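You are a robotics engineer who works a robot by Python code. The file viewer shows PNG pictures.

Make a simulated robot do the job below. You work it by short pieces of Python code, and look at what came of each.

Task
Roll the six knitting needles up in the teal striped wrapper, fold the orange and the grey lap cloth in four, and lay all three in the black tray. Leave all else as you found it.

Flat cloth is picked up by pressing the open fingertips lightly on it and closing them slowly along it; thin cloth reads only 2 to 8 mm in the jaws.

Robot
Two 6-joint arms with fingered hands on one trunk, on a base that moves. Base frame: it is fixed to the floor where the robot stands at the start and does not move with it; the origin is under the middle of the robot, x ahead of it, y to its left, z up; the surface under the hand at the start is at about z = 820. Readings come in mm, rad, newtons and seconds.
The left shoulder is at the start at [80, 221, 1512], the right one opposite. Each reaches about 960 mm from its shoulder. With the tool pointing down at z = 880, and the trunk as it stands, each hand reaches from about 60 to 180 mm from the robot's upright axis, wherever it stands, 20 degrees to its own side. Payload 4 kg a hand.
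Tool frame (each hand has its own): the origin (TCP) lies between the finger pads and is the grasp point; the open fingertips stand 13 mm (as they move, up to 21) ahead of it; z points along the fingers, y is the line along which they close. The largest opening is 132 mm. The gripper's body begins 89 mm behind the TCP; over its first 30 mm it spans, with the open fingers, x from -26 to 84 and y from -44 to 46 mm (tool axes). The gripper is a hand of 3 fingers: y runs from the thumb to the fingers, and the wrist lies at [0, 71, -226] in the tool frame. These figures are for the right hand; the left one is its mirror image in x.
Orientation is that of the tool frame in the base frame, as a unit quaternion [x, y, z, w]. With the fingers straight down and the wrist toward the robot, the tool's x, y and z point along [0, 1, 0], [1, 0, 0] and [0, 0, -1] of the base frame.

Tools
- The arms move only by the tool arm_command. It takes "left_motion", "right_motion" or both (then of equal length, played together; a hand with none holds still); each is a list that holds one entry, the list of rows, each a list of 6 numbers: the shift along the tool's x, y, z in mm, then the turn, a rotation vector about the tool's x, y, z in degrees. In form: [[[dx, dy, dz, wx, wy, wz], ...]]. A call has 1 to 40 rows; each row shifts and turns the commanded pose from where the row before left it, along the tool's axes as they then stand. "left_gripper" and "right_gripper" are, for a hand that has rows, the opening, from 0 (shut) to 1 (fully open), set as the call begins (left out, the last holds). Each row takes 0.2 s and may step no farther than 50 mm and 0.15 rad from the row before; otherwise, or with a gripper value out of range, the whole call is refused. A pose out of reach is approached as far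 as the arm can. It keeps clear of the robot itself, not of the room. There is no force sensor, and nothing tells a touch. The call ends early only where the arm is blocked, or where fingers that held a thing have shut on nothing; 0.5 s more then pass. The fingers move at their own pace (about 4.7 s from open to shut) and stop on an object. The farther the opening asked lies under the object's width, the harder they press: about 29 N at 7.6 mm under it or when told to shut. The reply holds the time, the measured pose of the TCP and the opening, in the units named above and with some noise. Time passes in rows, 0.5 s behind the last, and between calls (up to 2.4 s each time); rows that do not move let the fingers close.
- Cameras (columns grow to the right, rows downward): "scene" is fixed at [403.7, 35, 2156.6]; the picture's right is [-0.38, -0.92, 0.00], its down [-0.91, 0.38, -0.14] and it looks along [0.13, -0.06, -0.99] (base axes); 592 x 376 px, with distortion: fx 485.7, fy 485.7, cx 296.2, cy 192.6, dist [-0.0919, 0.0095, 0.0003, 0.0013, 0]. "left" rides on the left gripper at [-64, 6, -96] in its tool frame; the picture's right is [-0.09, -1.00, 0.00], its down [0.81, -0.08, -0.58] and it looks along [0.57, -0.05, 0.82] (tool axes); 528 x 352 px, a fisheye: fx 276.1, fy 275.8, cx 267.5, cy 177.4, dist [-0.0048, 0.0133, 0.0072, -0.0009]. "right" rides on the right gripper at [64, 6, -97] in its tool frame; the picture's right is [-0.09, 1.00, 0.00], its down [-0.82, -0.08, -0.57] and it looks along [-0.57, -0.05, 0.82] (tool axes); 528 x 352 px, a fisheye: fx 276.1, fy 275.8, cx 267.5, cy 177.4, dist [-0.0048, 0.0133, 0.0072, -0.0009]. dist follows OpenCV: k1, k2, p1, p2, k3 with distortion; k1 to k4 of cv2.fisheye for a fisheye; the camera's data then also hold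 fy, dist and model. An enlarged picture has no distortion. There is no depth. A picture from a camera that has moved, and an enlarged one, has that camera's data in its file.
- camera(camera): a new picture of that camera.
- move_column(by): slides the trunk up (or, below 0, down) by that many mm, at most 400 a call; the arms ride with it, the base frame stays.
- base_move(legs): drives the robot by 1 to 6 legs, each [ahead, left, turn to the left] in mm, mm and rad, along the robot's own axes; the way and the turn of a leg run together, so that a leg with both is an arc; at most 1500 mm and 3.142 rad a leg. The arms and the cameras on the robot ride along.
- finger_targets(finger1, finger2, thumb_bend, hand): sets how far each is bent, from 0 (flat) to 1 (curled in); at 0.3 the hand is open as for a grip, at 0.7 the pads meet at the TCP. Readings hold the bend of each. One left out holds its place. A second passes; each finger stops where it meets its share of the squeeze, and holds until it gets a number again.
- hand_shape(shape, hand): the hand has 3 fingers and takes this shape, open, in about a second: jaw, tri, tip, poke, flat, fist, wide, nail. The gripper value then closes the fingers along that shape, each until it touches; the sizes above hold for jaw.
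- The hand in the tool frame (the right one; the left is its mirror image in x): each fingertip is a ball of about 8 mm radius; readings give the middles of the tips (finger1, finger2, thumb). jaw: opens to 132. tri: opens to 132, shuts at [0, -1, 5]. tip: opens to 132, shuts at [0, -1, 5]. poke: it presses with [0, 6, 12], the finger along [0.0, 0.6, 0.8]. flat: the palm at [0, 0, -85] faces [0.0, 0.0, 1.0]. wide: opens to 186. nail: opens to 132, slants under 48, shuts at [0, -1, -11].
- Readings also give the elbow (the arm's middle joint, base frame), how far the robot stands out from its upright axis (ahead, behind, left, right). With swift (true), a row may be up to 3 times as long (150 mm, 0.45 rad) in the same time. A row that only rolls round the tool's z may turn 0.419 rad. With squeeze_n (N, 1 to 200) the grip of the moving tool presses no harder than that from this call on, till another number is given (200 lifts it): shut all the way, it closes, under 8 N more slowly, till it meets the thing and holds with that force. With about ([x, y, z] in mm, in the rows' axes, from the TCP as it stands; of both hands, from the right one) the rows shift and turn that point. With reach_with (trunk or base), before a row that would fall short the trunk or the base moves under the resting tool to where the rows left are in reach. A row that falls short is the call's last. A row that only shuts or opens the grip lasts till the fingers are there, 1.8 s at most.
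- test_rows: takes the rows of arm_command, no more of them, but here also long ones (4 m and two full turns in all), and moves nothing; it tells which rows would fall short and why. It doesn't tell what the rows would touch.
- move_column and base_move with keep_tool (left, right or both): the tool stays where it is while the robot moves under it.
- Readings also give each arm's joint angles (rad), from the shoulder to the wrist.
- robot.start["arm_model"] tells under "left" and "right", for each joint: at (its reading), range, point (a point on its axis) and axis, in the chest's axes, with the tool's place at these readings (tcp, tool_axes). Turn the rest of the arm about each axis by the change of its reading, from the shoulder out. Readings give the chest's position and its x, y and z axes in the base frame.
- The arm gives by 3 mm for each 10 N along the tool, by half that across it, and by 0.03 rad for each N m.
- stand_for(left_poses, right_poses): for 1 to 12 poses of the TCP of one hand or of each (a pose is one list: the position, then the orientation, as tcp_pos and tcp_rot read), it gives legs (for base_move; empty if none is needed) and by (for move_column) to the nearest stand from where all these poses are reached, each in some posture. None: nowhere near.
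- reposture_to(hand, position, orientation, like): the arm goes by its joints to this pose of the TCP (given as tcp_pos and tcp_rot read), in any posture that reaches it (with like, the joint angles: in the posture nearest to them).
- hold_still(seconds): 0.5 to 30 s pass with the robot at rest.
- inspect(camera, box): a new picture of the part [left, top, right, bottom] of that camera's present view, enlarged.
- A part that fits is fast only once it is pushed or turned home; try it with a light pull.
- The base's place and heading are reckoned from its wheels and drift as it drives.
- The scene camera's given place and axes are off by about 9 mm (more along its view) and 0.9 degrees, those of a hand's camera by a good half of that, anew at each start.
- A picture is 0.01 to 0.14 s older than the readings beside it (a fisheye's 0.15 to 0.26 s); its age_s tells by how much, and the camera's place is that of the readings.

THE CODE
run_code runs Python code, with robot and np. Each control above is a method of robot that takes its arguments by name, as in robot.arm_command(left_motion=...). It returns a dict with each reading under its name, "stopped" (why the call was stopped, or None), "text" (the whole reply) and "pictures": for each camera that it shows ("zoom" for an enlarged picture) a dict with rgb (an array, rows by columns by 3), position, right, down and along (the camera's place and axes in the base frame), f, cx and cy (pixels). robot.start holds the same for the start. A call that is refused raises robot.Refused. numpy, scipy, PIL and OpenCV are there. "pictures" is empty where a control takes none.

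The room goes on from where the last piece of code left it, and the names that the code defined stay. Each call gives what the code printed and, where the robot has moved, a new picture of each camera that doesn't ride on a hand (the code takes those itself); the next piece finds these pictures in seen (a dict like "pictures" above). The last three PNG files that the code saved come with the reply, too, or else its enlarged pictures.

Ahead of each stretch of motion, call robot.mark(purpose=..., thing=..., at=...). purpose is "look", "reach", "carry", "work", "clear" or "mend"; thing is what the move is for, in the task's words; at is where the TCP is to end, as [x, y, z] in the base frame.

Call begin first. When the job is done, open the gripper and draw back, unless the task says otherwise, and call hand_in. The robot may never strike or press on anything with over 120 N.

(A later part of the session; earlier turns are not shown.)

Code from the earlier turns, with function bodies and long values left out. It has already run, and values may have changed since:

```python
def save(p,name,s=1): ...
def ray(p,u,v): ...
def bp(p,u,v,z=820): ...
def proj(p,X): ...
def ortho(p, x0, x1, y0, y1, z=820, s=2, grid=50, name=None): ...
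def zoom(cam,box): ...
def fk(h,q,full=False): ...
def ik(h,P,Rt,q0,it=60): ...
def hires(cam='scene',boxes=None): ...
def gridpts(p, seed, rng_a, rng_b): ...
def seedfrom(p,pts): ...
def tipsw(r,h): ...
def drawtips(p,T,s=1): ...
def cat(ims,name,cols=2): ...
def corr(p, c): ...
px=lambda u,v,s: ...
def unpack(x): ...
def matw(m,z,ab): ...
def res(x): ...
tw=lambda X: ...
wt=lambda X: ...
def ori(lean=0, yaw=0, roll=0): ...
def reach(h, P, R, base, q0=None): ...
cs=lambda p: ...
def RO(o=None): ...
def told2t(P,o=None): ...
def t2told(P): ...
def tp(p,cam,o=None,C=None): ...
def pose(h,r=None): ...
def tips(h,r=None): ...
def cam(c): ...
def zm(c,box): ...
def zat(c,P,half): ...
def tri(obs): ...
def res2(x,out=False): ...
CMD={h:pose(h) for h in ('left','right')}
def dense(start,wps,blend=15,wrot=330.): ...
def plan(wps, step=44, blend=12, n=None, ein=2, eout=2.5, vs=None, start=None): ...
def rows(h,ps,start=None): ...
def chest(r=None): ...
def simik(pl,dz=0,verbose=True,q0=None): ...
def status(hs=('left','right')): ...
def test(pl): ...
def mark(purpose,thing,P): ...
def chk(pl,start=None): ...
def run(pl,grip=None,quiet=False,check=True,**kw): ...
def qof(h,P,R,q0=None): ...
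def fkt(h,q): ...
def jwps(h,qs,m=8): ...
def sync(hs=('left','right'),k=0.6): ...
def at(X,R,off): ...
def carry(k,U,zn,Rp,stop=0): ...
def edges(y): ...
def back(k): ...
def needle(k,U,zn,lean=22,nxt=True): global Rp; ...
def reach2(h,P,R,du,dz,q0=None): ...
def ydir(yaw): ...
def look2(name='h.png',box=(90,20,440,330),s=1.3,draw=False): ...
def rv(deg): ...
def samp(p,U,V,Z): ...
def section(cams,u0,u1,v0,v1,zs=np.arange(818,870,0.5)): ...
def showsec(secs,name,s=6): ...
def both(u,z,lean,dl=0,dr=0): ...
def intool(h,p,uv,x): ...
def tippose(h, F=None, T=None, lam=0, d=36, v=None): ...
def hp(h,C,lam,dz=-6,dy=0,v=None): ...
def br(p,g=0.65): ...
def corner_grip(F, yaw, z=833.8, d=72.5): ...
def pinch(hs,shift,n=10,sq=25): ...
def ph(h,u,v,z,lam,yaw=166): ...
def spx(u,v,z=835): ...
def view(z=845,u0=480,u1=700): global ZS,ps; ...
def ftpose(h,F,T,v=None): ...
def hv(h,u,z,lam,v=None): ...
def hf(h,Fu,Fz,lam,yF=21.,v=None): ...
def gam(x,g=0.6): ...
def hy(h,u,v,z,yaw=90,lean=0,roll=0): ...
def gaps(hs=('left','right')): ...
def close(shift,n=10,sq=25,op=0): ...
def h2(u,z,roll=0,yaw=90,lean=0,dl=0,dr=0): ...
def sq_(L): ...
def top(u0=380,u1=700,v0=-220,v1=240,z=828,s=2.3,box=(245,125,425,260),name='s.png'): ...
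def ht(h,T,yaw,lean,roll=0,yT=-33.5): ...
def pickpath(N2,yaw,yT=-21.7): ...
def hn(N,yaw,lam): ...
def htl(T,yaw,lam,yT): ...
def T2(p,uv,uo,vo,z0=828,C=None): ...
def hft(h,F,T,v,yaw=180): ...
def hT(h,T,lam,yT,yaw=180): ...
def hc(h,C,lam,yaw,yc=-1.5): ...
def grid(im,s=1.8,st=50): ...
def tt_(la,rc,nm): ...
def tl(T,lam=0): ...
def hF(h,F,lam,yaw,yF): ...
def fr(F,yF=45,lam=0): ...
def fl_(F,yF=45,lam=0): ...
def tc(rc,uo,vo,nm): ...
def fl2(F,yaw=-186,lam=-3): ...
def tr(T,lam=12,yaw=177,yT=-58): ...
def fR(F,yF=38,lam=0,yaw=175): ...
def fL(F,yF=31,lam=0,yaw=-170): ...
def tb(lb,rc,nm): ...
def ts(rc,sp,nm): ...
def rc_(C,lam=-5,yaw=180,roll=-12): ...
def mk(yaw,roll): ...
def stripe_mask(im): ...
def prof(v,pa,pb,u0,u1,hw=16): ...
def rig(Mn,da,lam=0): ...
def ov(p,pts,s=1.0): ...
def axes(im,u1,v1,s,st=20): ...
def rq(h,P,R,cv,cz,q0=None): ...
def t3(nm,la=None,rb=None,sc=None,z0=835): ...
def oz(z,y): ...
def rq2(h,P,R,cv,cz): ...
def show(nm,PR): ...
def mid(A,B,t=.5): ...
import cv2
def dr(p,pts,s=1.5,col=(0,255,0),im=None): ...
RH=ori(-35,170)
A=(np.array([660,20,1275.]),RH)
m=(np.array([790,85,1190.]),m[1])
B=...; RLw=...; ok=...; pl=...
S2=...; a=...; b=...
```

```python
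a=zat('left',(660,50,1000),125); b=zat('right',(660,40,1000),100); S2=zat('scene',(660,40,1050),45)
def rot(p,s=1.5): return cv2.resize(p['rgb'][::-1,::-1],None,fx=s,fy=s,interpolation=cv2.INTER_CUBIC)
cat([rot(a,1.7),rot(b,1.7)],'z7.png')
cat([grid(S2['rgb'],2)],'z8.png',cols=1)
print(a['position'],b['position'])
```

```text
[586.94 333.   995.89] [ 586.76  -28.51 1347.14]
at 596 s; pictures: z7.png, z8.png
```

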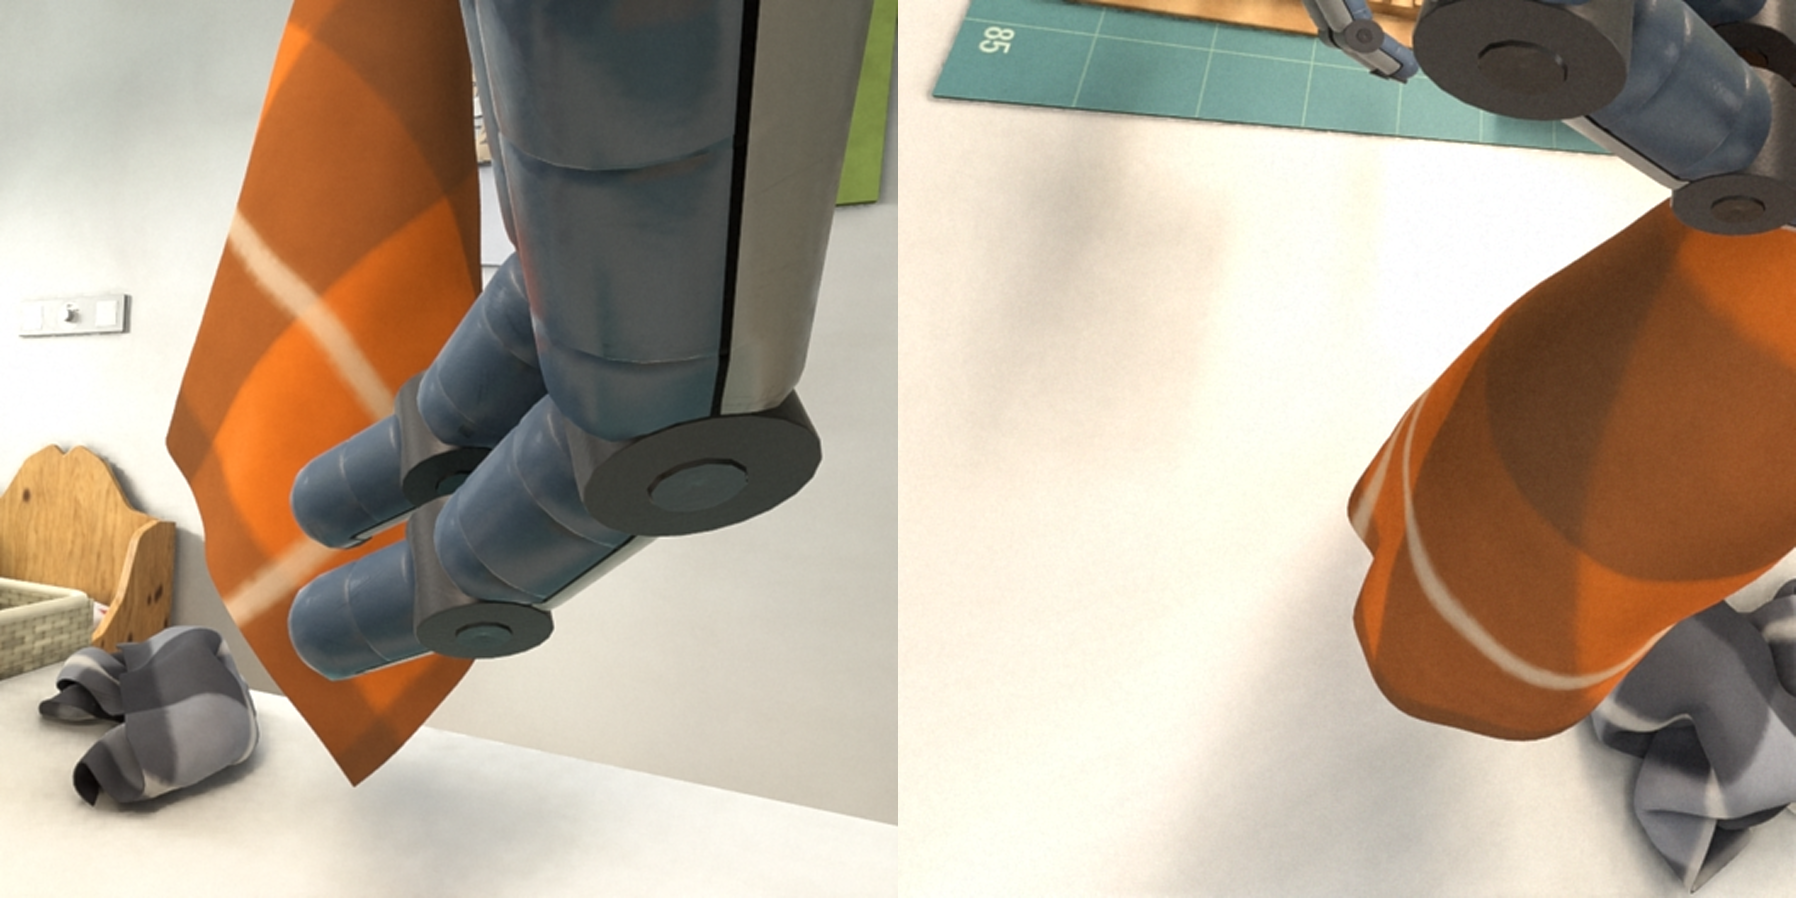

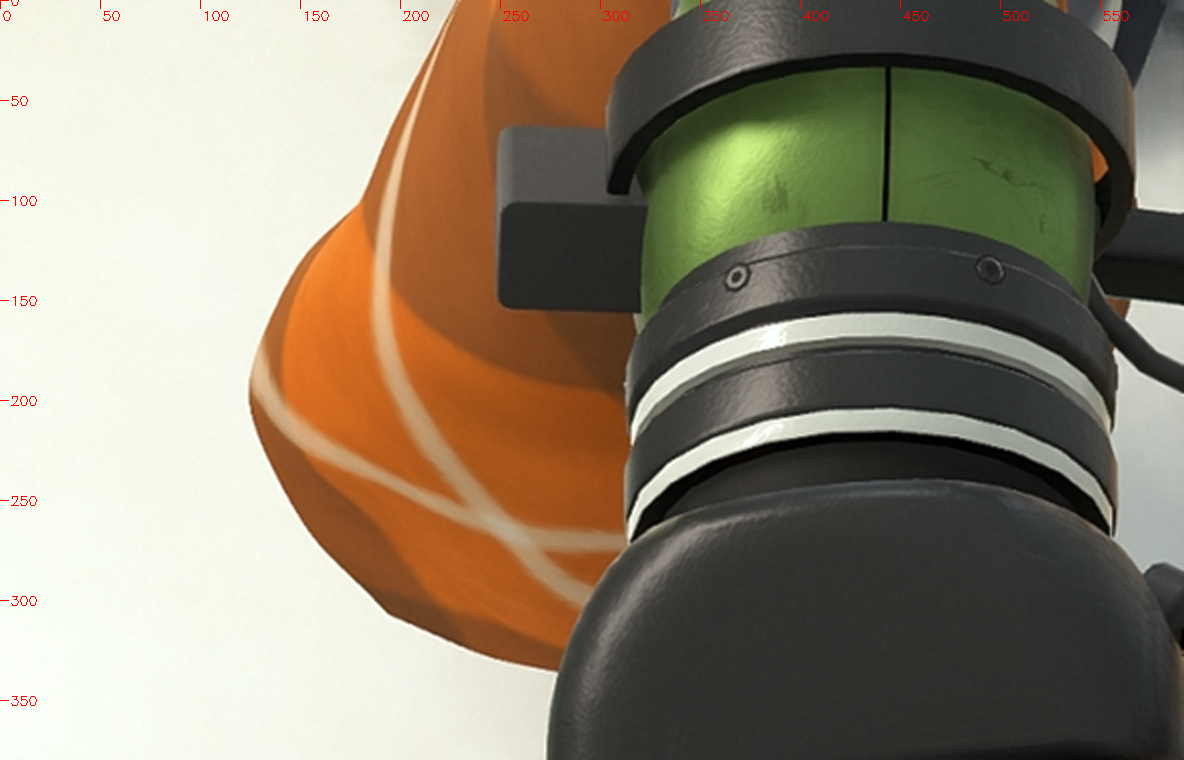

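```python
print('bottom',tri([(a,(318.2,65.2)),(S2,(195,307))]))
from scipy.spatial.transform import Rotation as Ro
P0,R0=CMD['right']
for tilt in (35,45,55):
  for zaz in (-10,15,35):
    z=np.array([np.sin(np.radians(tilt))*np.cos(np.radians(zaz)),np.sin(np.radians(tilt))*np.sin(np.radians(zaz)),-np.cos(np.radians(tilt))])
    out=[]
    for yaw in (90,0,-45,-90):
        R=oz(z,(np.cos(np.radians(yaw)),np.sin(np.radians(yaw)),0))
        e,q=rq2('right',np.array([670,20,1275.]),R,105,1480); out.append('%4.1f q5 %.2f q6 %.2f q7 %.2f'%(e,q[4],q[5],q[6]))
    print(tilt,zaz,' | '.join(out))
```

```text
bottom (array([652.84,  73.56, 887.39]), [np.float64(2.787069793226366), np.float64(7.741860536740183)])
35 -10 17.6 q5 -1.19 q6 -2.01 q7 -1.67 | 314.1 q5 -0.56 q6 -2.01 q7 -0.09 | 113.3 q5 0.57 q6 -2.01 q7 1.45 |  0.1 q5 0.50 q6 -1.92 q7 1.96
35 15 27.2 q5 -0.88 q6 -2.01 q7 -1.67 | 250.9 q5 0.67 q6 -2.01 q7 0.74 | 73.3 q5 0.90 q6 -2.01 q7 1.49 |  0.1 q5 0.84 q6 -1.84 q7 1.96
35 35 50.1 q5 -0.62 q6 -2.01 q7 -1.66 | 203.9 q5 0.98 q6 -2.01 q7 0.87 | 61.3 q5 1.15 q6 -2.01 q7 1.50 |  0.0 q5 1.09 q6 -1.81 q7 1.98
45 -10  0.0 q5 -1.23 q6 -1.96 q7 -1.53 | 232.1 q5 -0.51 q6 -2.01 q7 -0.04 | 64.0 q5 0.41 q6 -2.01 q7 1.35 |  0.1 q5 0.40 q6 -1.77 q7 1.85
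45 15  0.0 q5 -0.84 q6 -1.95 q7 -1.55 | 189.7 q5 0.51 q6 -2.01 q7 0.62 | 25.1 q5 0.85 q6 -2.01 q7 1.39 |  0.1 q5 0.85 q6 -1.71 q7 1.80
45 35  3.0 q5 -0.50 q6 -2.01 q7 -1.57 | 145.5 q5 0.95 q6 -2.01 q7 0.81 | 21.5 q5 1.16 q6 -2.01 q7 1.38 |  0.0 q5 1.17 q6 -1.71 q7 1.80
55 -10  0.1 q5 -1.28 q6 -1.85 q7 -1.35 | 153.6 q5 -0.56 q6 -2.01 q7 -0.04 |  0.0 q5 0.30 q6 -2.00 q7 1.31 |  0.0 q5 0.32 q6 -1.58 q7 1.74
55 15  0.0 q5 -0.83 q6 -1.77 q7 -1.43 | 112.5 q5 0.45 q6 -2.01 q7 0.57 |  0.0 q5 0.83 q6 -1.90 q7 1.29 |  0.0 q5 0.87 q6 -1.57 q7 1.62
55 35  0.0 q5 -0.41 q6 -1.81 q7 -1.49 | 78.7 q5 0.97 q6 -2.01 q7 0.77 |  0.1 q5 1.19 q6 -1.94 q7 1.24 |  0.1 q5 1.25 q6 -1.63 q7 1.58
at 596 s; pictures: none, as the robot has not moved
```

```python
def zt(tilt,zaz): return np.array([np.sin(np.radians(tilt))*np.cos(np.radians(zaz)),np.sin(np.radians(tilt))*np.sin(np.radians(zaz)),-np.cos(np.radians(tilt))])
def unf(tilt,zaz,roll=0):
    z=zt(tilt,zaz); R=oz(z,(0,0,1.)) if tilt>1 else ori(0,zaz)
    return R@Ro.from_rotvec([0,0,np.radians(roll)]).as_matrix()
for cz in (1480,1540):
 for (u,v,zz) in ((680,20,1225),(740,20,1225),(600,-70,1130),(560,-70,1050)):
  out=[]
  for tilt,zaz in ((45,20),(60,20),(75,20),(45,60),(60,60),(75,60)):
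        e,q=rq2('right',np.array([u,v,zz],float),unf(tilt,zaz),105,cz); out.append('%5.1f q6 %.2f'%(e,q[5]))
  print(cz,u,v,zz,' | '.join(out))
```

```text
1480 680 20 1225 163.2 q6 -2.01 |  52.5 q6 -2.01 |   0.0 q6 -1.82 | 139.9 q6 -2.01 |  64.3 q6 -2.01 |   0.1 q6 -1.96
1480 740 20 1225 114.1 q6 -2.01 |  22.8 q6 -2.01 |   0.0 q6 -1.75 |  91.2 q6 -2.01 |  30.9 q6 -2.01 |   0.0 q6 -1.89
1480 600 -70 1130 102.8 q6 -2.01 |   0.0 q6 -1.97 |   0.0 q6 -1.57 |  97.4 q6 -2.01 |  32.6 q6 -2.01 |   0.0 q6 -1.91
1480 560 -70 1050  19.2 q6 -2.01 |   0.0 q6 -1.70 |   0.0 q6 -1.30 |  28.4 q6 -2.01 |   0.0 q6 -1.92 |   0.0 q6 -1.75
1540 680 20 1225  98.3 q6 -2.01 |   0.0 q6 -2.00 |   0.0 q6 -1.63 |  85.1 q6 -2.01 |  17.7 q6 -2.01 |   0.0 q6 -1.83
1540 740 20 1225  62.7 q6 -2.01 |   0.0 q6 -1.93 |   0.0 q6 -1.59 |  47.1 q6 -2.01 |   0.0 q6 -1.98 |   0.0 q6 -1.76
1540 600 -70 1130  35.5 q6 -2.01 |   0.0 q6 -1.77 |   0.0 q6 -1.38 |  38.0 q6 -2.01 |   0.0 q6 -1.95 |   0.0 q6 -1.77
1540 560 -70 1050   0.1 q6 -1.88 |   0.0 q6 -1.52 |   0.0 q6 -1.13 |   0.0 q6 -1.92 |   0.0 q6 -1.75 |   0.0 q6 -1.61
at 596 s; pictures: none, as the robot has not moved
```

```python
W=[(np.array([672,20,1258.]),oz(zt(60,3),(0,1,0))),(np.array([682,20,1242.]),oz(zt(72,12),(0,.7,.7))),(np.array([690,20,1232.]),unf(76,20))]
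pl=plan({'right':W},blend=8)
print({h:len(pl[h]) for h in pl}, chk(pl))
mark('work','orange lap cloth',W[-1][0])
run(pl)
print(gaps(['right']))
a=cam('left'); b=cam('right'); S2=zm('scene',[250,70,390,160])
cat([rot(a,1.7),rot(b,1.7),cv2.resize(S2['rgb'],None,fx=1.5,fy=1.5)],'z9.png')
```

```text
{'right': 25} True
right P [ 688.6   21.7 1233.1] err [-1.4  1.7  1.1] rerr [-0.3  0.  -0.2] w 0.0 tips [[11.9, 5.1, 6.3], [-12.2, 2.5, 6.1], [-0.2, -5.5, 4.5]] q [-0.199, 0.211, 0.0, 2.225, 0.086, -1.812, -0.103]
t 602.8 stopped None chest z 1480.0
{'right': (np.float64(10.6), np.float64(8.0))}
at 603 s; pictures: scene, z9.png
```

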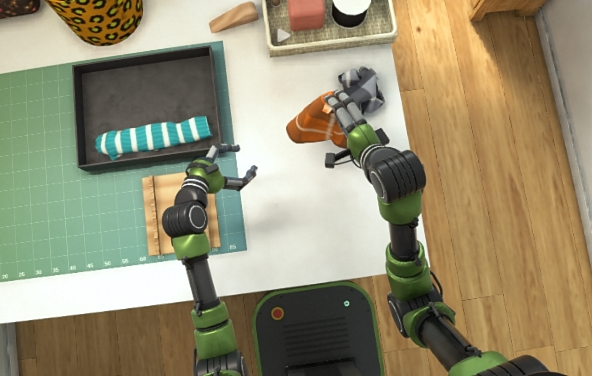

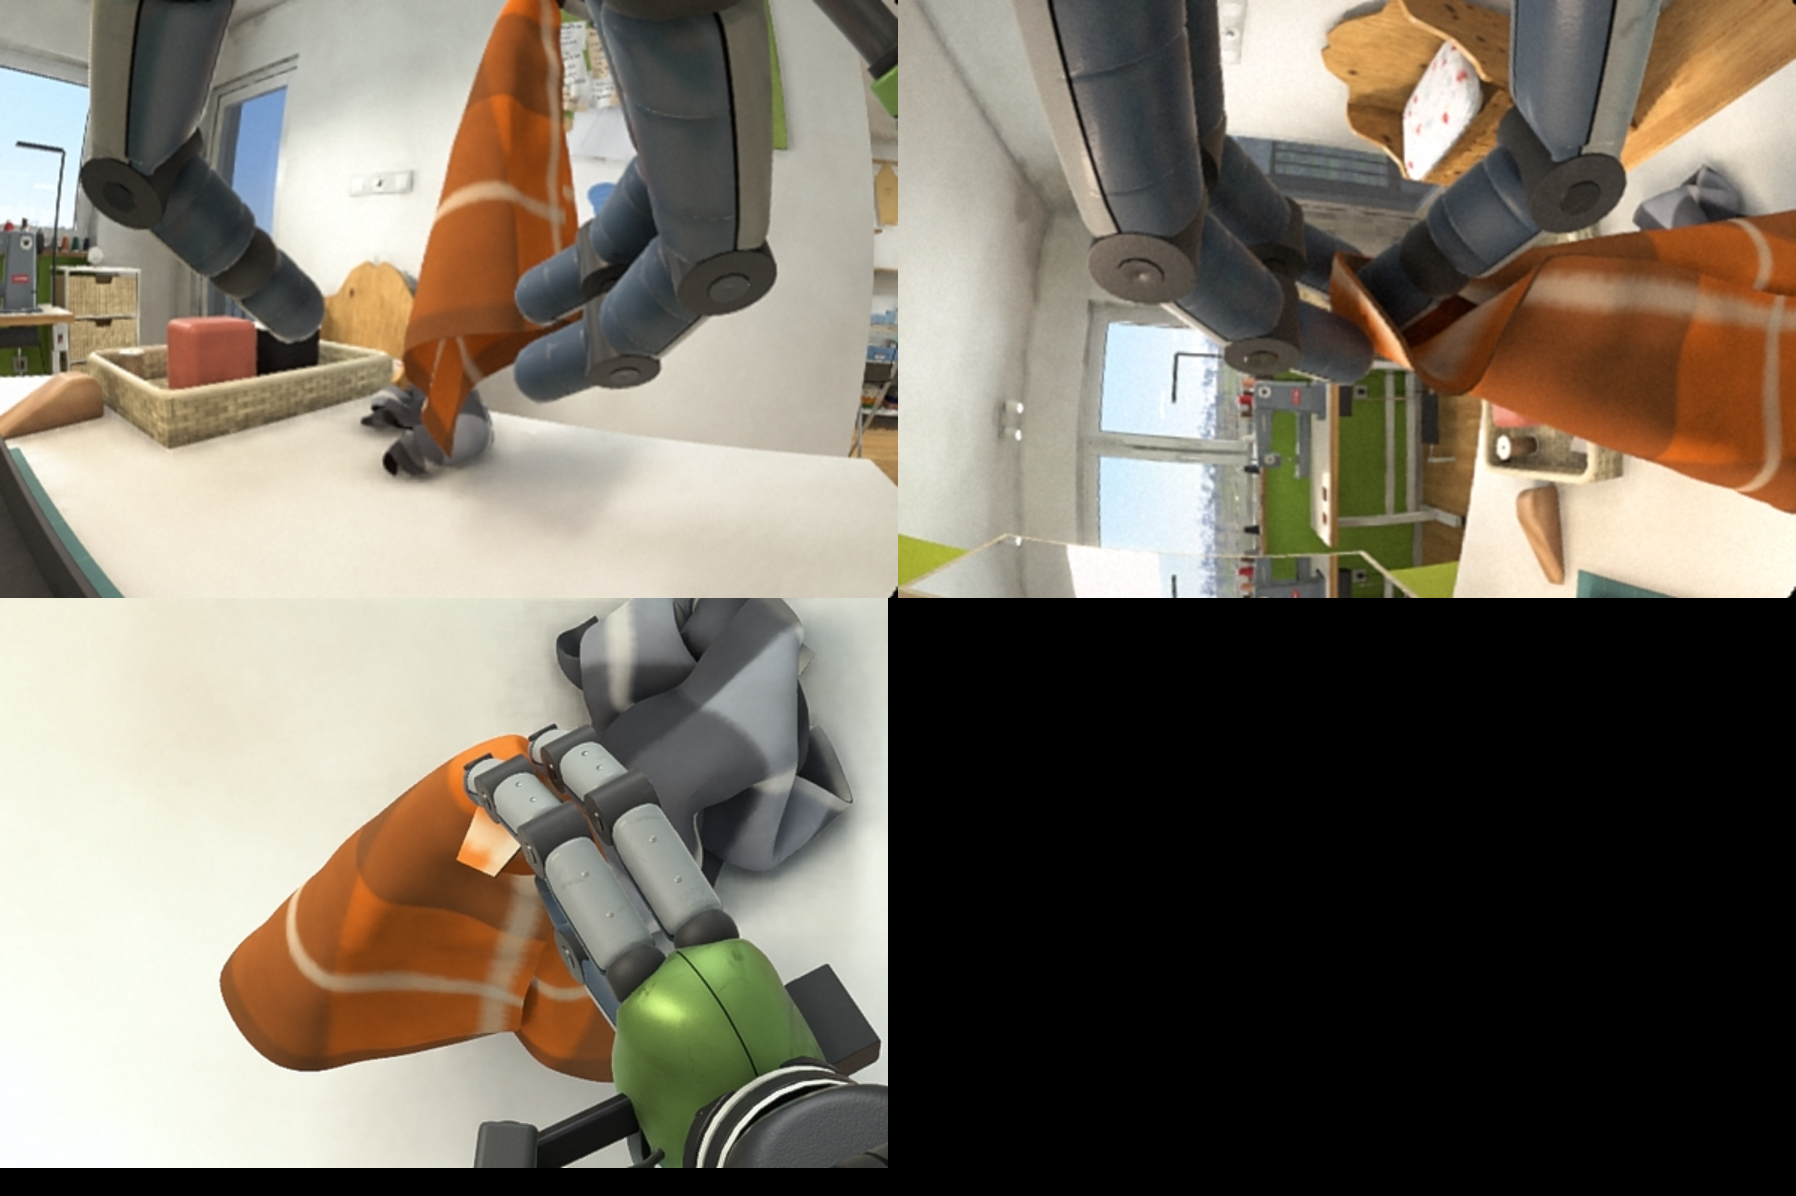

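```python
a=zat('left',(660,50,970),110); b=cam('right'); S2=zat('scene',(660,50,970),30)
cat([rot(a,1.7),grid(S2['rgb'],1.5)],'z10.png')
print(proj(b,np.array([640,40,970.])))
b=zm('right',[0,100,170,270])
cat([cv2.resize(np.rot90(b['rgb']),None,fx=1.7,fy=1.7)],'z11.png',cols=1)
print(gaps(['right']))
```

```text
[[-53.56 149.76]]
{'right': (np.float64(10.6), np.float64(8.0))}
at 605 s; pictures: z10.png, z11.png
```

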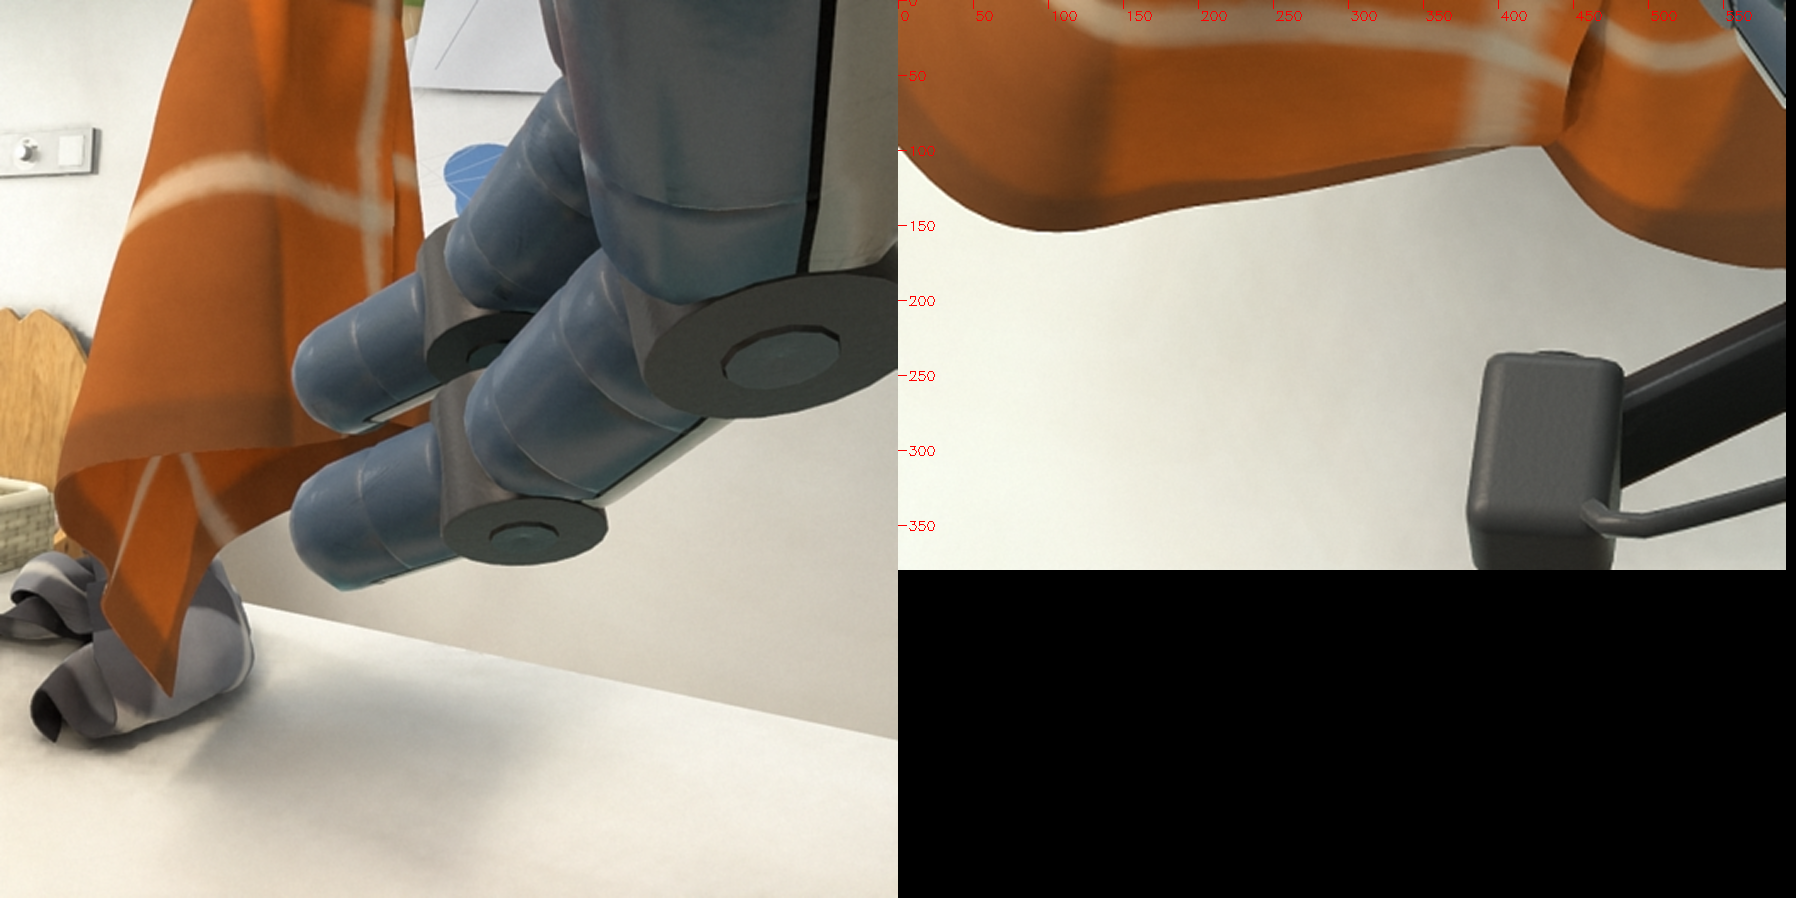

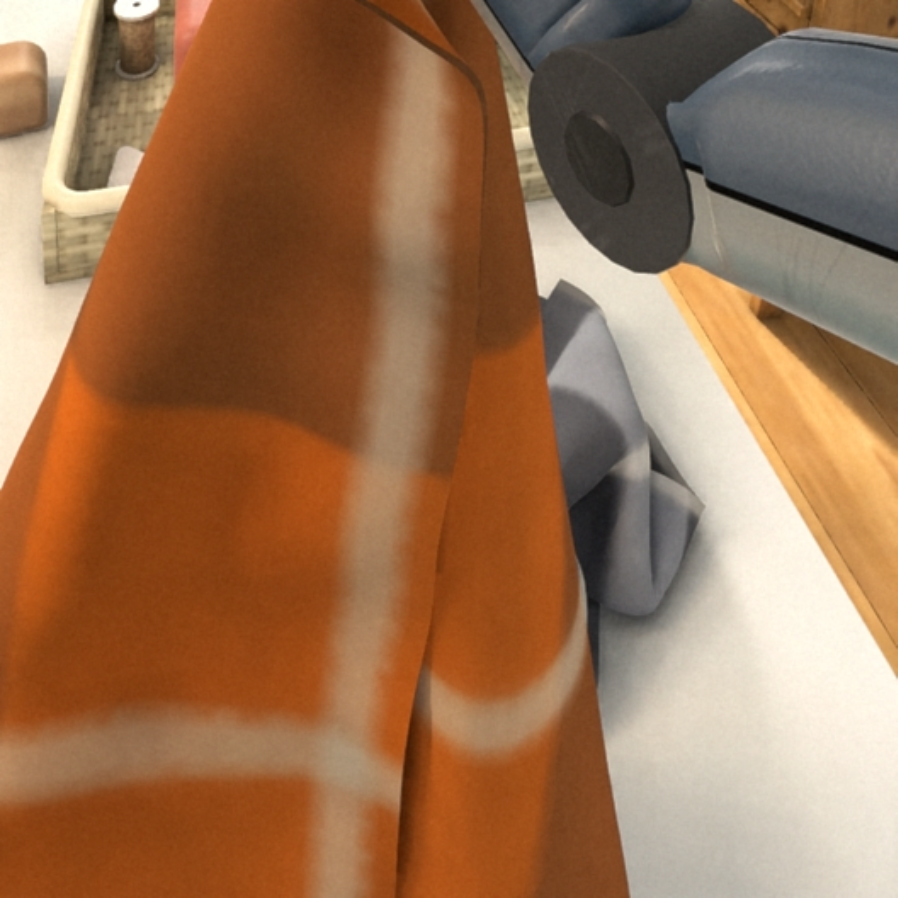

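```python
r=tri([(a,(296.4,396.4)),(S2,(447,55))]); print('line x edge',r)
print('corner guess',[bp(S2,440,95,z) for z in (940,950,960)])
print('fold',[bp(S2,110,154,z) for z in (930,945)])
for zz in (1280,1320):
  for u in (640,690):
    out=[]
    for tilt,zaz in ((80,0),(90,0),(100,0),(90,-20),(100,-20)):
        e,q=rq2('right',np.array([u,30,zz],float),unf(tilt,zaz),105,1480); out.append('%5.1f q4 %.2f q6 %.2f'%(e,q[3],q[5]))
    print('R',u,zz,' | '.join(out))
for zz in (1015,1055):
  for u in (600,650):
    out=[]
    for tilt,zaz in ((115,0),(115,-20),(115,-40),(130,-20),(130,-40)):
        e,q=rq2('left',np.array([u,45,zz],float),unf(tilt,zaz),105,1480); out.append('%5.1f q4 %.2f q5 %.2f q6 %.2f q7 %.2f'%(e,q[3],q[4],q[5],q[6]))
    print('L',u,zz,' | '.join(out))
```

```text
line x edge (array([ 670.02,   13.79, 1039.28]), [np.float64(1.2841840974789887), np.float64(3.567178048553263)])
corner guess [array([689.5 ,   6.72, 940.  ]), array([686.93,   7.83, 950.  ]), array([684.37,   8.95, 960.  ])]
fold [array([687.97,  93.95, 930.  ]), array([684.17,  94.54, 945.  ])]
R 640 1280   0.0 q4 2.37 q6 -1.91 |   0.0 q4 2.37 q6 -1.64 |   0.0 q4 2.34 q6 -1.35 |   0.0 q4 2.21 q6 -1.78 |   0.0 q4 2.18 q6 -1.56
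R 690 1280   0.0 q4 2.23 q6 -1.85 |   0.0 q4 2.24 q6 -1.59 |   0.0 q4 2.21 q6 -1.32 |   0.0 q4 2.08 q6 -1.71 |   0.0 q4 2.05 q6 -1.50
R 640 1320  10.2 q4 2.40 q6 -2.01 |   0.0 q4 2.41 q6 -1.77 |   0.0 q4 2.39 q6 -1.48 |   0.0 q4 2.25 q6 -1.87 |   0.0 q4 2.23 q6 -1.65
R 690 1320   0.2 q4 2.25 q6 -1.97 |   0.0 q4 2.27 q6 -1.71 |   0.0 q4 2.26 q6 -1.43 |   0.2 q4 2.12 q6 -1.80 |   0.0 q4 2.10 q6 -1.58
L 600 1015   0.0 q4 1.31 q5 -1.44 q6 -0.86 q7 1.68 |   0.0 q4 1.44 q5 -1.48 q6 -0.33 q7 1.57 |   0.0 q4 1.45 q5 1.48 q6 -0.26 q7 -1.55 |   0.0 q4 1.12 q5 -2.48 q6 -0.54 q7 2.55 |   0.0 q4 1.13 q5 2.60 q6 -0.51 q7 -2.65
L 650 1015   0.0 q4 1.20 q5 -1.47 q6 -0.76 q7 1.69 |   0.0 q4 1.33 q5 -1.49 q6 -0.24 q7 1.56 |   0.0 q4 1.32 q5 1.50 q6 -0.32 q7 -1.58 |   0.0 q4 0.97 q5 -2.65 q6 -0.52 q7 2.71 |   0.0 q4 0.96 q5 2.53 q6 -0.56 q7 -2.60
L 600 1055   0.1 q4 1.47 q5 -1.33 q6 -0.88 q7 1.52 |   0.0 q4 1.60 q5 -1.15 q6 -0.36 q7 1.22 |   0.0 q4 1.60 q5 1.07 q6 -0.30 q7 -1.12 |   0.0 q4 1.32 q5 -2.30 q6 -0.44 q7 2.36 |   0.2 q4 1.32 q5 2.43 q6 -0.40 q7 -2.47
L 650 1055   0.0 q4 1.36 q5 -1.34 q6 -0.78 q7 1.51 |   0.0 q4 1.49 q5 -1.04 q6 -0.28 q7 1.09 |   0.0 q4 1.48 q5 1.15 q6 -0.35 q7 -1.21 |   0.0 q4 1.19 q5 -2.48 q6 -0.40 q7 2.52 |   0.1 q4 1.18 q5 2.35 q6 -0.45 q7 -2.40
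at 605 s; pictures: none, as the robot has not moved
```

```python
WL=[(np.array([615,205,980.]),oz((0.7,-0.45,-0.55),(-0.3,-0.85,0.4))),(np.array([598,130,962.]),oz((0.96,-0.1,-0.2),(0.1,-0.5,0.85))),(np.array([612,45,945.]),unf(115,-3))]
pl=plan({'left':WL},blend=25)
print(len(pl['left']),chk(pl))
r=simik(pl)
print(r if not isinstance(r,dict) else {k:np.round(np.array(v)[::3],2) for k,v in r.items()})
```

```text
23 True
left n 23 max err 0.2 at 19 qmin [-0.83 -0.21  0.    0.96 -1.72 -1.18 -2.61] qmax [ 0.11  0.11  0.    1.93  0.52 -0.7   2.03] dq 0.31
Traceback (most recent call last):
  File "code244", line 5, in <module>
    print(r if not isinstance(r,dict) else {k:np.round(np.array(v)[::3],2) for k,v in r.items()})
                                                       ~~~~~~~~^^^
ValueError: setting an array element with a sequence. The requested array has an inhomogeneous shape after 2 dimensions. The detected shape was (2, 23) + inhomogeneous part.
at 605 s; pictures: scene
```

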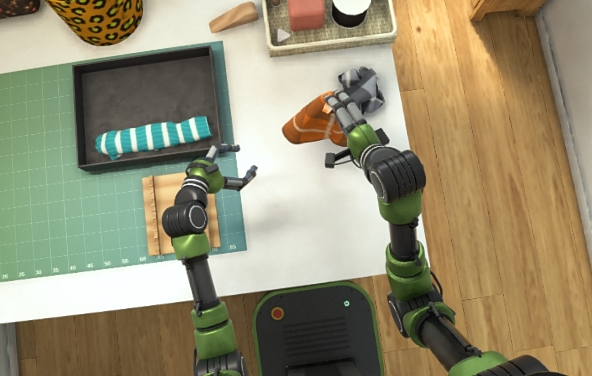

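```python
mark('reach','orange lap cloth',(672,28,990))
run(pl,{'left':44})
print(gaps(['right']))
a=cam('left'); S2=zm('scene',[250,70,390,160])
cat([cv2.resize(np.rot90(a['rgb'],-1),None,fx=1.8,fy=1.8,interpolation=cv2.INTER_CUBIC),cv2.resize(S2['rgb'],None,fx=1.4,fy=1.4)],'z12.png')
print(a['position'],a['right'],a['down'])
```

```text
left P [611.4  44.2 945.9] err [-0.6 -0.8  0.9] rerr [-0.1  0.  -0.2] w 44.7 tips [[-11.3, 29.8, 4.7], [12.2, 29.6, 4.9], [-0.2, -31.2, 4.0]] q [-0.838, 0.096, 0.0, 0.983, -1.714, -0.761, 2.019]
t 611.1 stopped None chest z 1480.0
{'right': (np.float64(10.6), np.float64(8.0))}
[513.62 -12.95 916.28] [ 0.42 -0.12 -0.9 ] [-0.44  0.84 -0.31]
at 611 s; pictures: scene, z12.png
```

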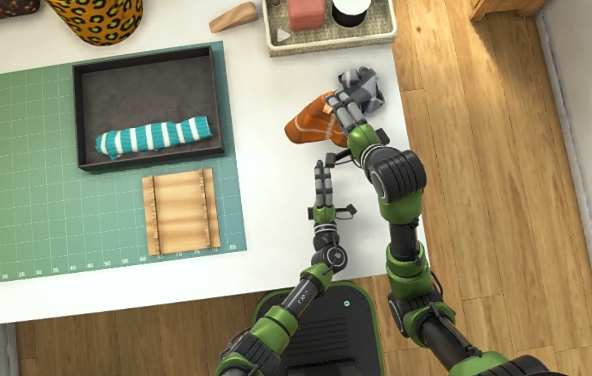

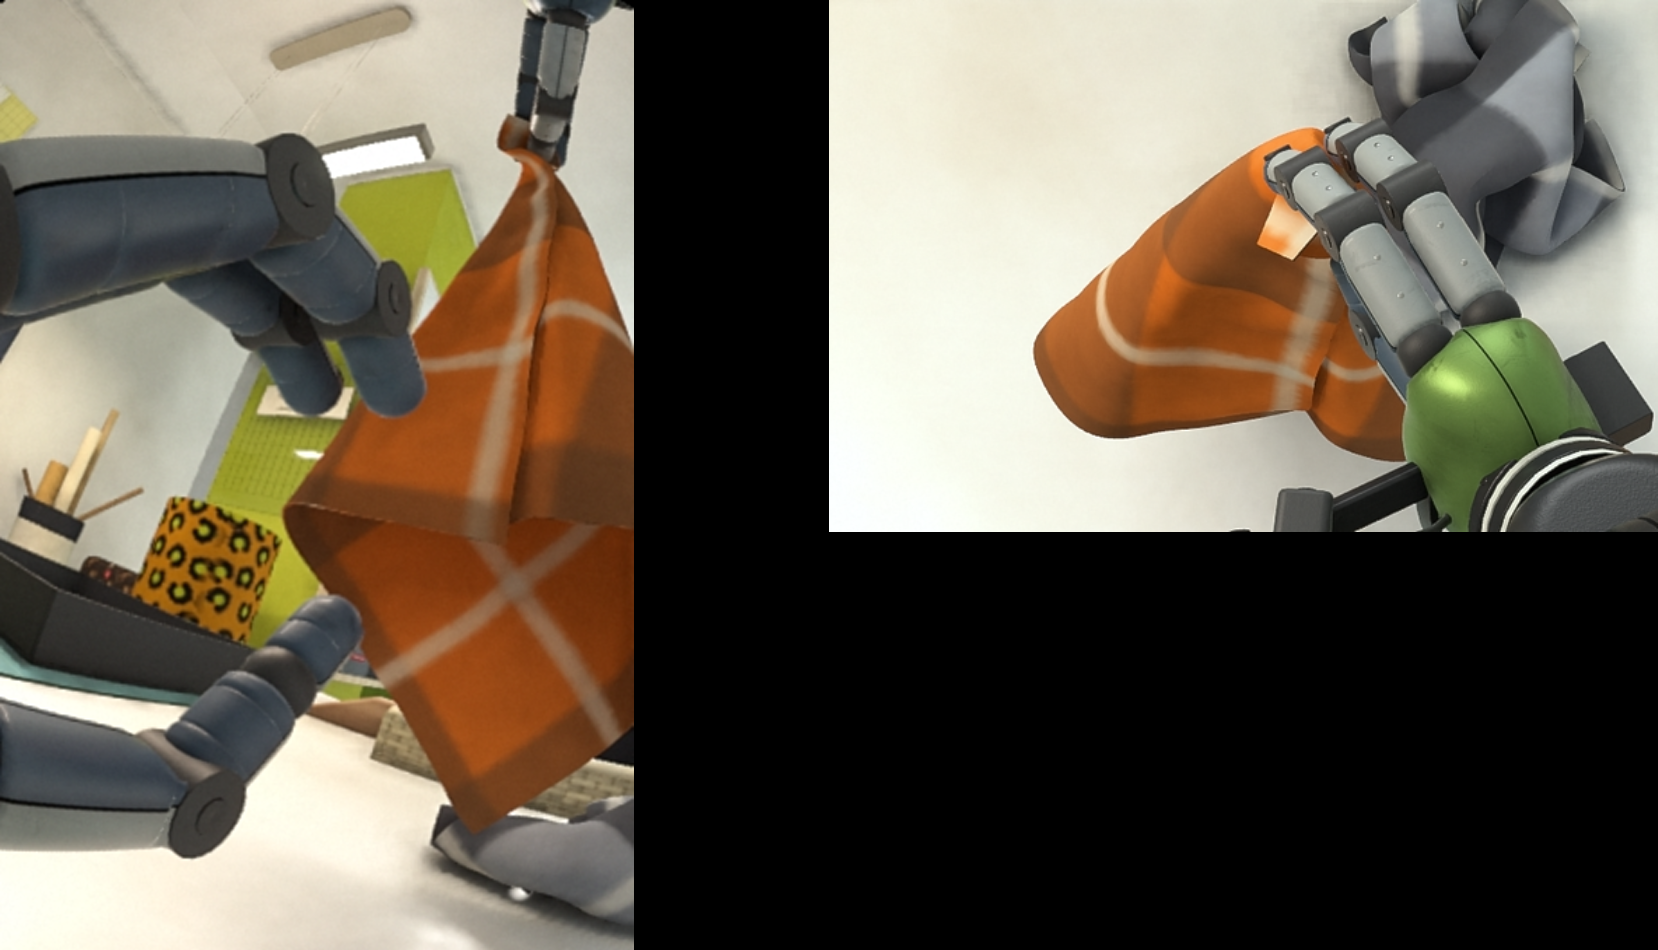

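```python
a=zat('left',(680,25,975),70); S2=zat('scene',(675,30,980),22)
cat([grid(a['rgb'],1.6),grid(S2['rgb'],1.5)],'z13.png')
```

```text
at 611 s; pictures: z13.png
```

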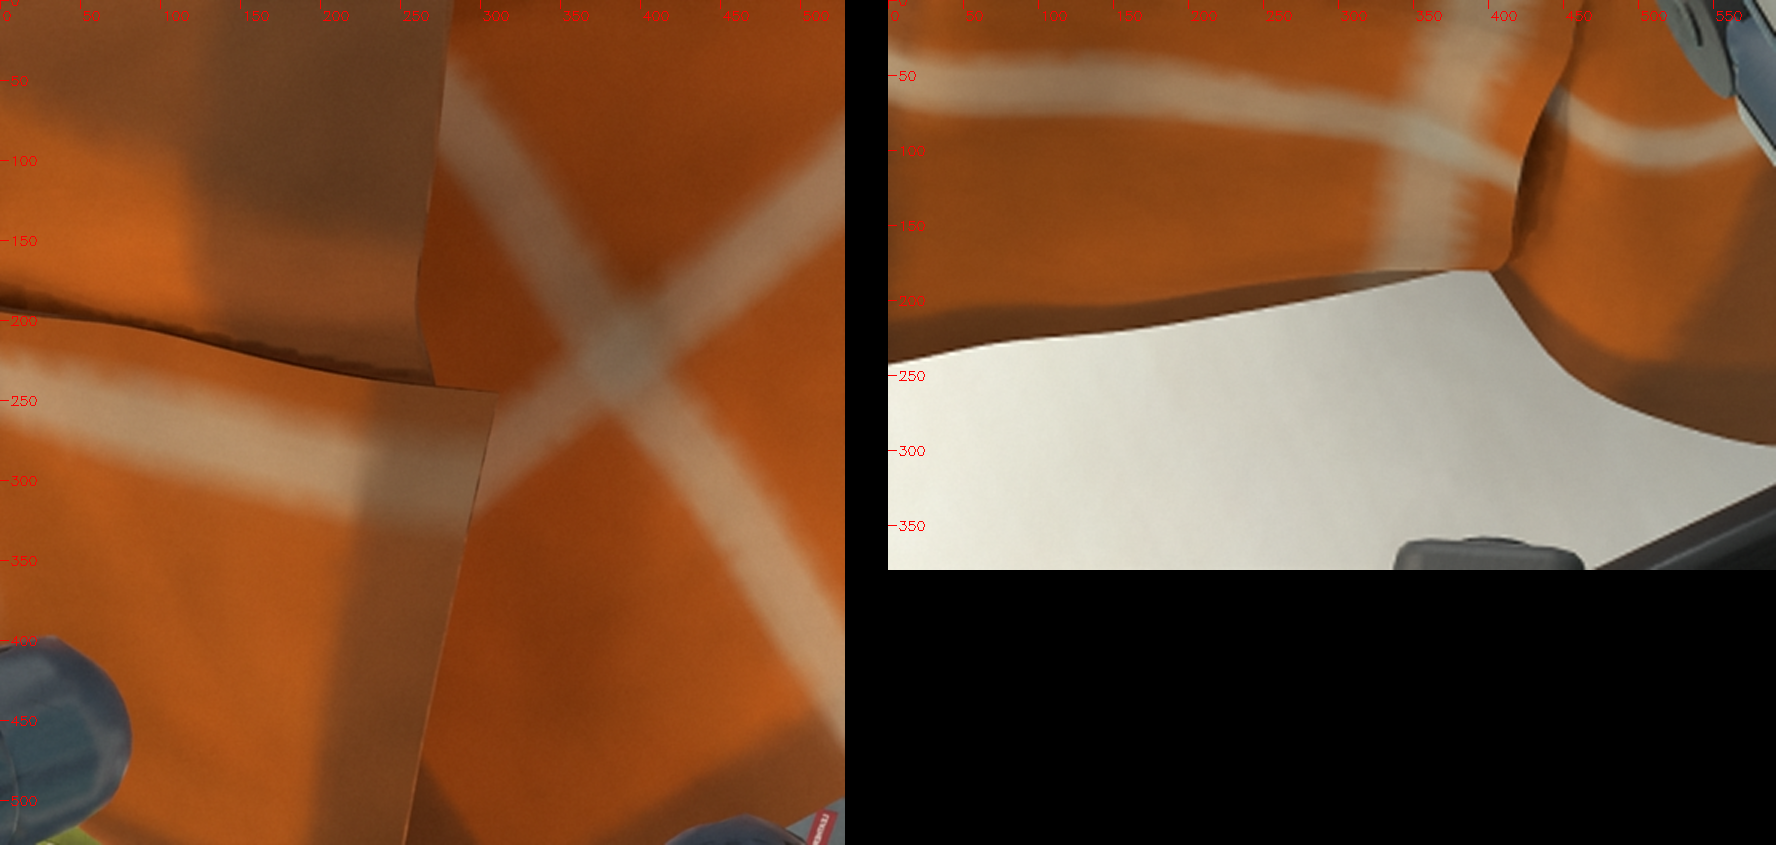

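```python
print('corner',tri([(a,(310,245)),(S2,(412,171))]))
print('stripe/band',tri([(a,(226,298)),(S2,(352,181))]))
print('stripe end',tri([(a,(299,303)),(S2,(350,183))]))
for uv,sv in (((276,420),(240,205)),((255,520),(100,226))): print('edge',tri([(a,uv),(S2,sv)]))
def atu(p,uv,u):
    A_=bp(p,*uv,900.);B_=bp(p,*uv,1100.); t=(u-A_[0])/(B_[0]-A_[0]); return A_+t*(B_-A_)
print('inner rim',[atu(a,(272,240),u) for u in (680,690,700)],[atu(a,(260,190),u) for u in (670,680)])
print(tips('left'))
```

```text
corner (array([681.16,  11.81, 966.53]), [np.float64(1.6464457164663515), np.float64(4.5734603235176285)])
stripe/band (array([677.11,  23.97, 980.31]), [np.float64(1.4122100893107963), np.float64(3.922805803641158)])
stripe end (array([680.4 ,  22.69, 966.37]), [np.float64(1.3160081070853307), np.float64(3.6555780752372278)])
edge (array([678.02,  45.16, 966.1 ]), [np.float64(1.9189854316547854), np.float64(5.330515087929951)])
edge (array([677.87,  69.33, 966.7 ]), [np.float64(1.0625692640333326), np.float64(2.951581288981264)])
inner rim [array([680.  ,  13.74, 973.6 ]), array([690.  ,  15.35, 977.04]), array([700.  ,  16.95, 980.49])] [array([670.  ,   4.52, 973.79]), array([680.  ,   5.63, 977.47])]
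[[602.49  33.43 974.91]
 [604.08  56.88 974.77]
 [628.22  43.   919.32]]
at 611 s; pictures: none, as the robot has not moved
```

```python
def atT(T,R,yT): return (np.array(T,float)-yT*R[:,1]-4*R[:,2],R)
R1=unf(120,-3); R2=unf(124,-3)
W=[atT((680,36,938),R1,-31),atT((694,34,958),R2,-31),atT((692,33,985),R2,-31)]
pl=plan({'left':W},n=12,blend=8)
simik(pl)
run(pl)
print(tips('left'))
a=cam('left'); S2=zat('scene',(675,30,980),30)
cat([cv2.resize(np.rot90(a['rgb'],-1),None,fx=1.8,fy=1.8,interpolation=cv2.INTER_CUBIC),cv2.resize(S2['rgb'],None,fx=1.4,fy=1.4)],'z14.png')
```

```text
left n 12 max err 0.2 at 2 qmin [-0.82  0.11  0.    0.7  -2.05 -0.78  2.04] qmax [-0.73  0.3   0.    0.95 -1.73 -0.73  2.29] dq 0.07
left P [ 671.8   34.1 1008.6] err [ 0.5 -0.   0.1] rerr [-0.1  0.2 -0.3] w 44.7 tips [[-11.3, 29.8, 4.7], [12.2, 29.6, 4.9], [-0.2, -31.2, 4.0]] q [-0.733, 0.218, 0.0, 0.915, -1.927, -0.728, 2.119]
t 613.9 stopped None chest z 1480.0
[[ 658.56   23.55 1035.99]
 [ 660.17   46.99 1035.91]
 [ 692.48   32.67  984.9 ]]
at 615 s; pictures: scene, z14.png
```

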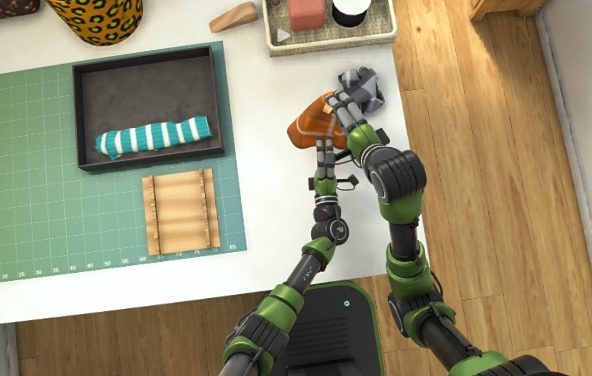

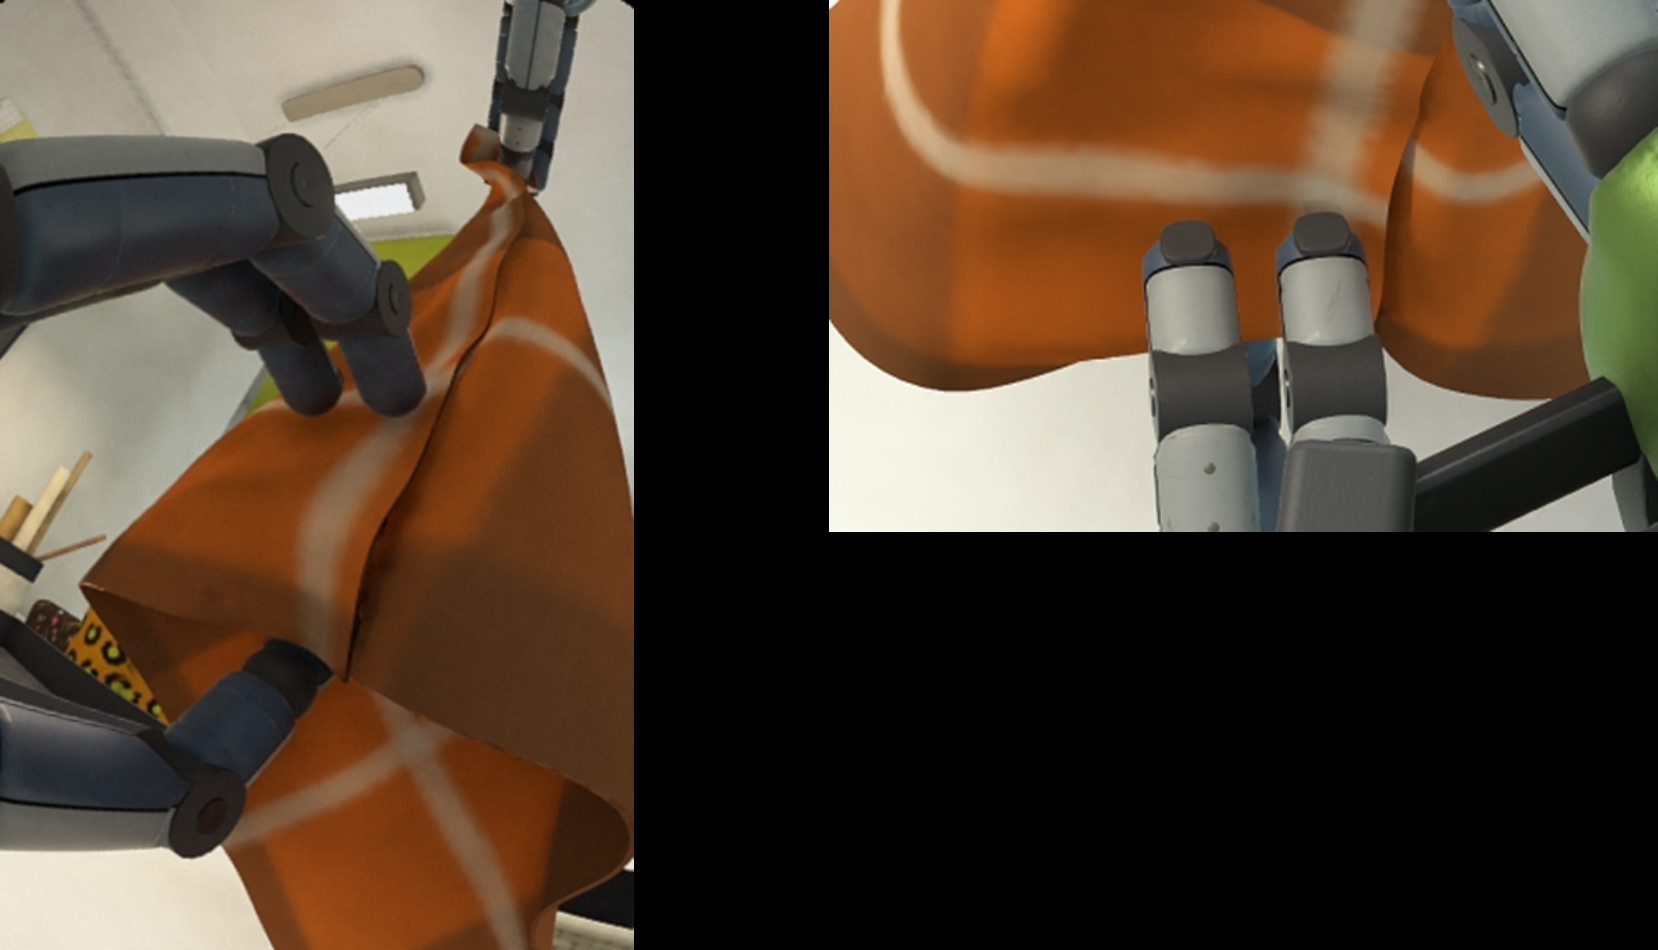

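```python
Wc=atT((682,33,985),R2,-7)
pl=plan({'left':[Wc]},n=9,ein=0.5,eout=0.5)
print(np.round([p[0] for p in pl['left']],1))
pl['left']=list(pl['left'])+[pl['left'][-1]]*2
run(pl,{'left':0},squeeze_n=18)
print(gaps(['left','right']))
a=cam('left'); z1=zm('left',[190,90,370,270])
cat([cv2.resize(np.rot90(a['rgb'],-1),None,fx=1.7,fy=1.7,interpolation=cv2.INTER_CUBIC),cv2.resize(np.rot90(z1['rgb'],-1),None,fx=1.7,fy=1.7)],'z15.png')
```

```text
[[ 671.7   34.  1006.7]
 [ 672.1   33.9 1004.4]
 [ 672.5   33.9 1002. ]
 [ 672.9   33.8  999.7]
 [ 673.3   33.7  997.3]
 [ 673.7   33.6  995. ]
 [ 674.1   33.5  992.7]
 [ 674.5   33.4  990.3]
 [ 674.8   33.4  988.6]]
left P [675.2  32.7 989. ] err [ 0.5 -0.6  0.4] rerr [-0.1  0.2 -0.3] w 0.0 tips [[-12.1, 4.8, 6.3], [11.6, 5.0, 8.2], [1.1, -7.5, 5.5]] q [-0.73, 0.281, 0.0, 0.754, -2.028, -0.764, 2.255]
t 617.4 stopped None chest z 1480.0
{'left': (np.float64(12.3), np.float64(12.5)), 'right': (np.float64(10.6), np.float64(8.0))}
at 618 s; pictures: scene, z15.png
```

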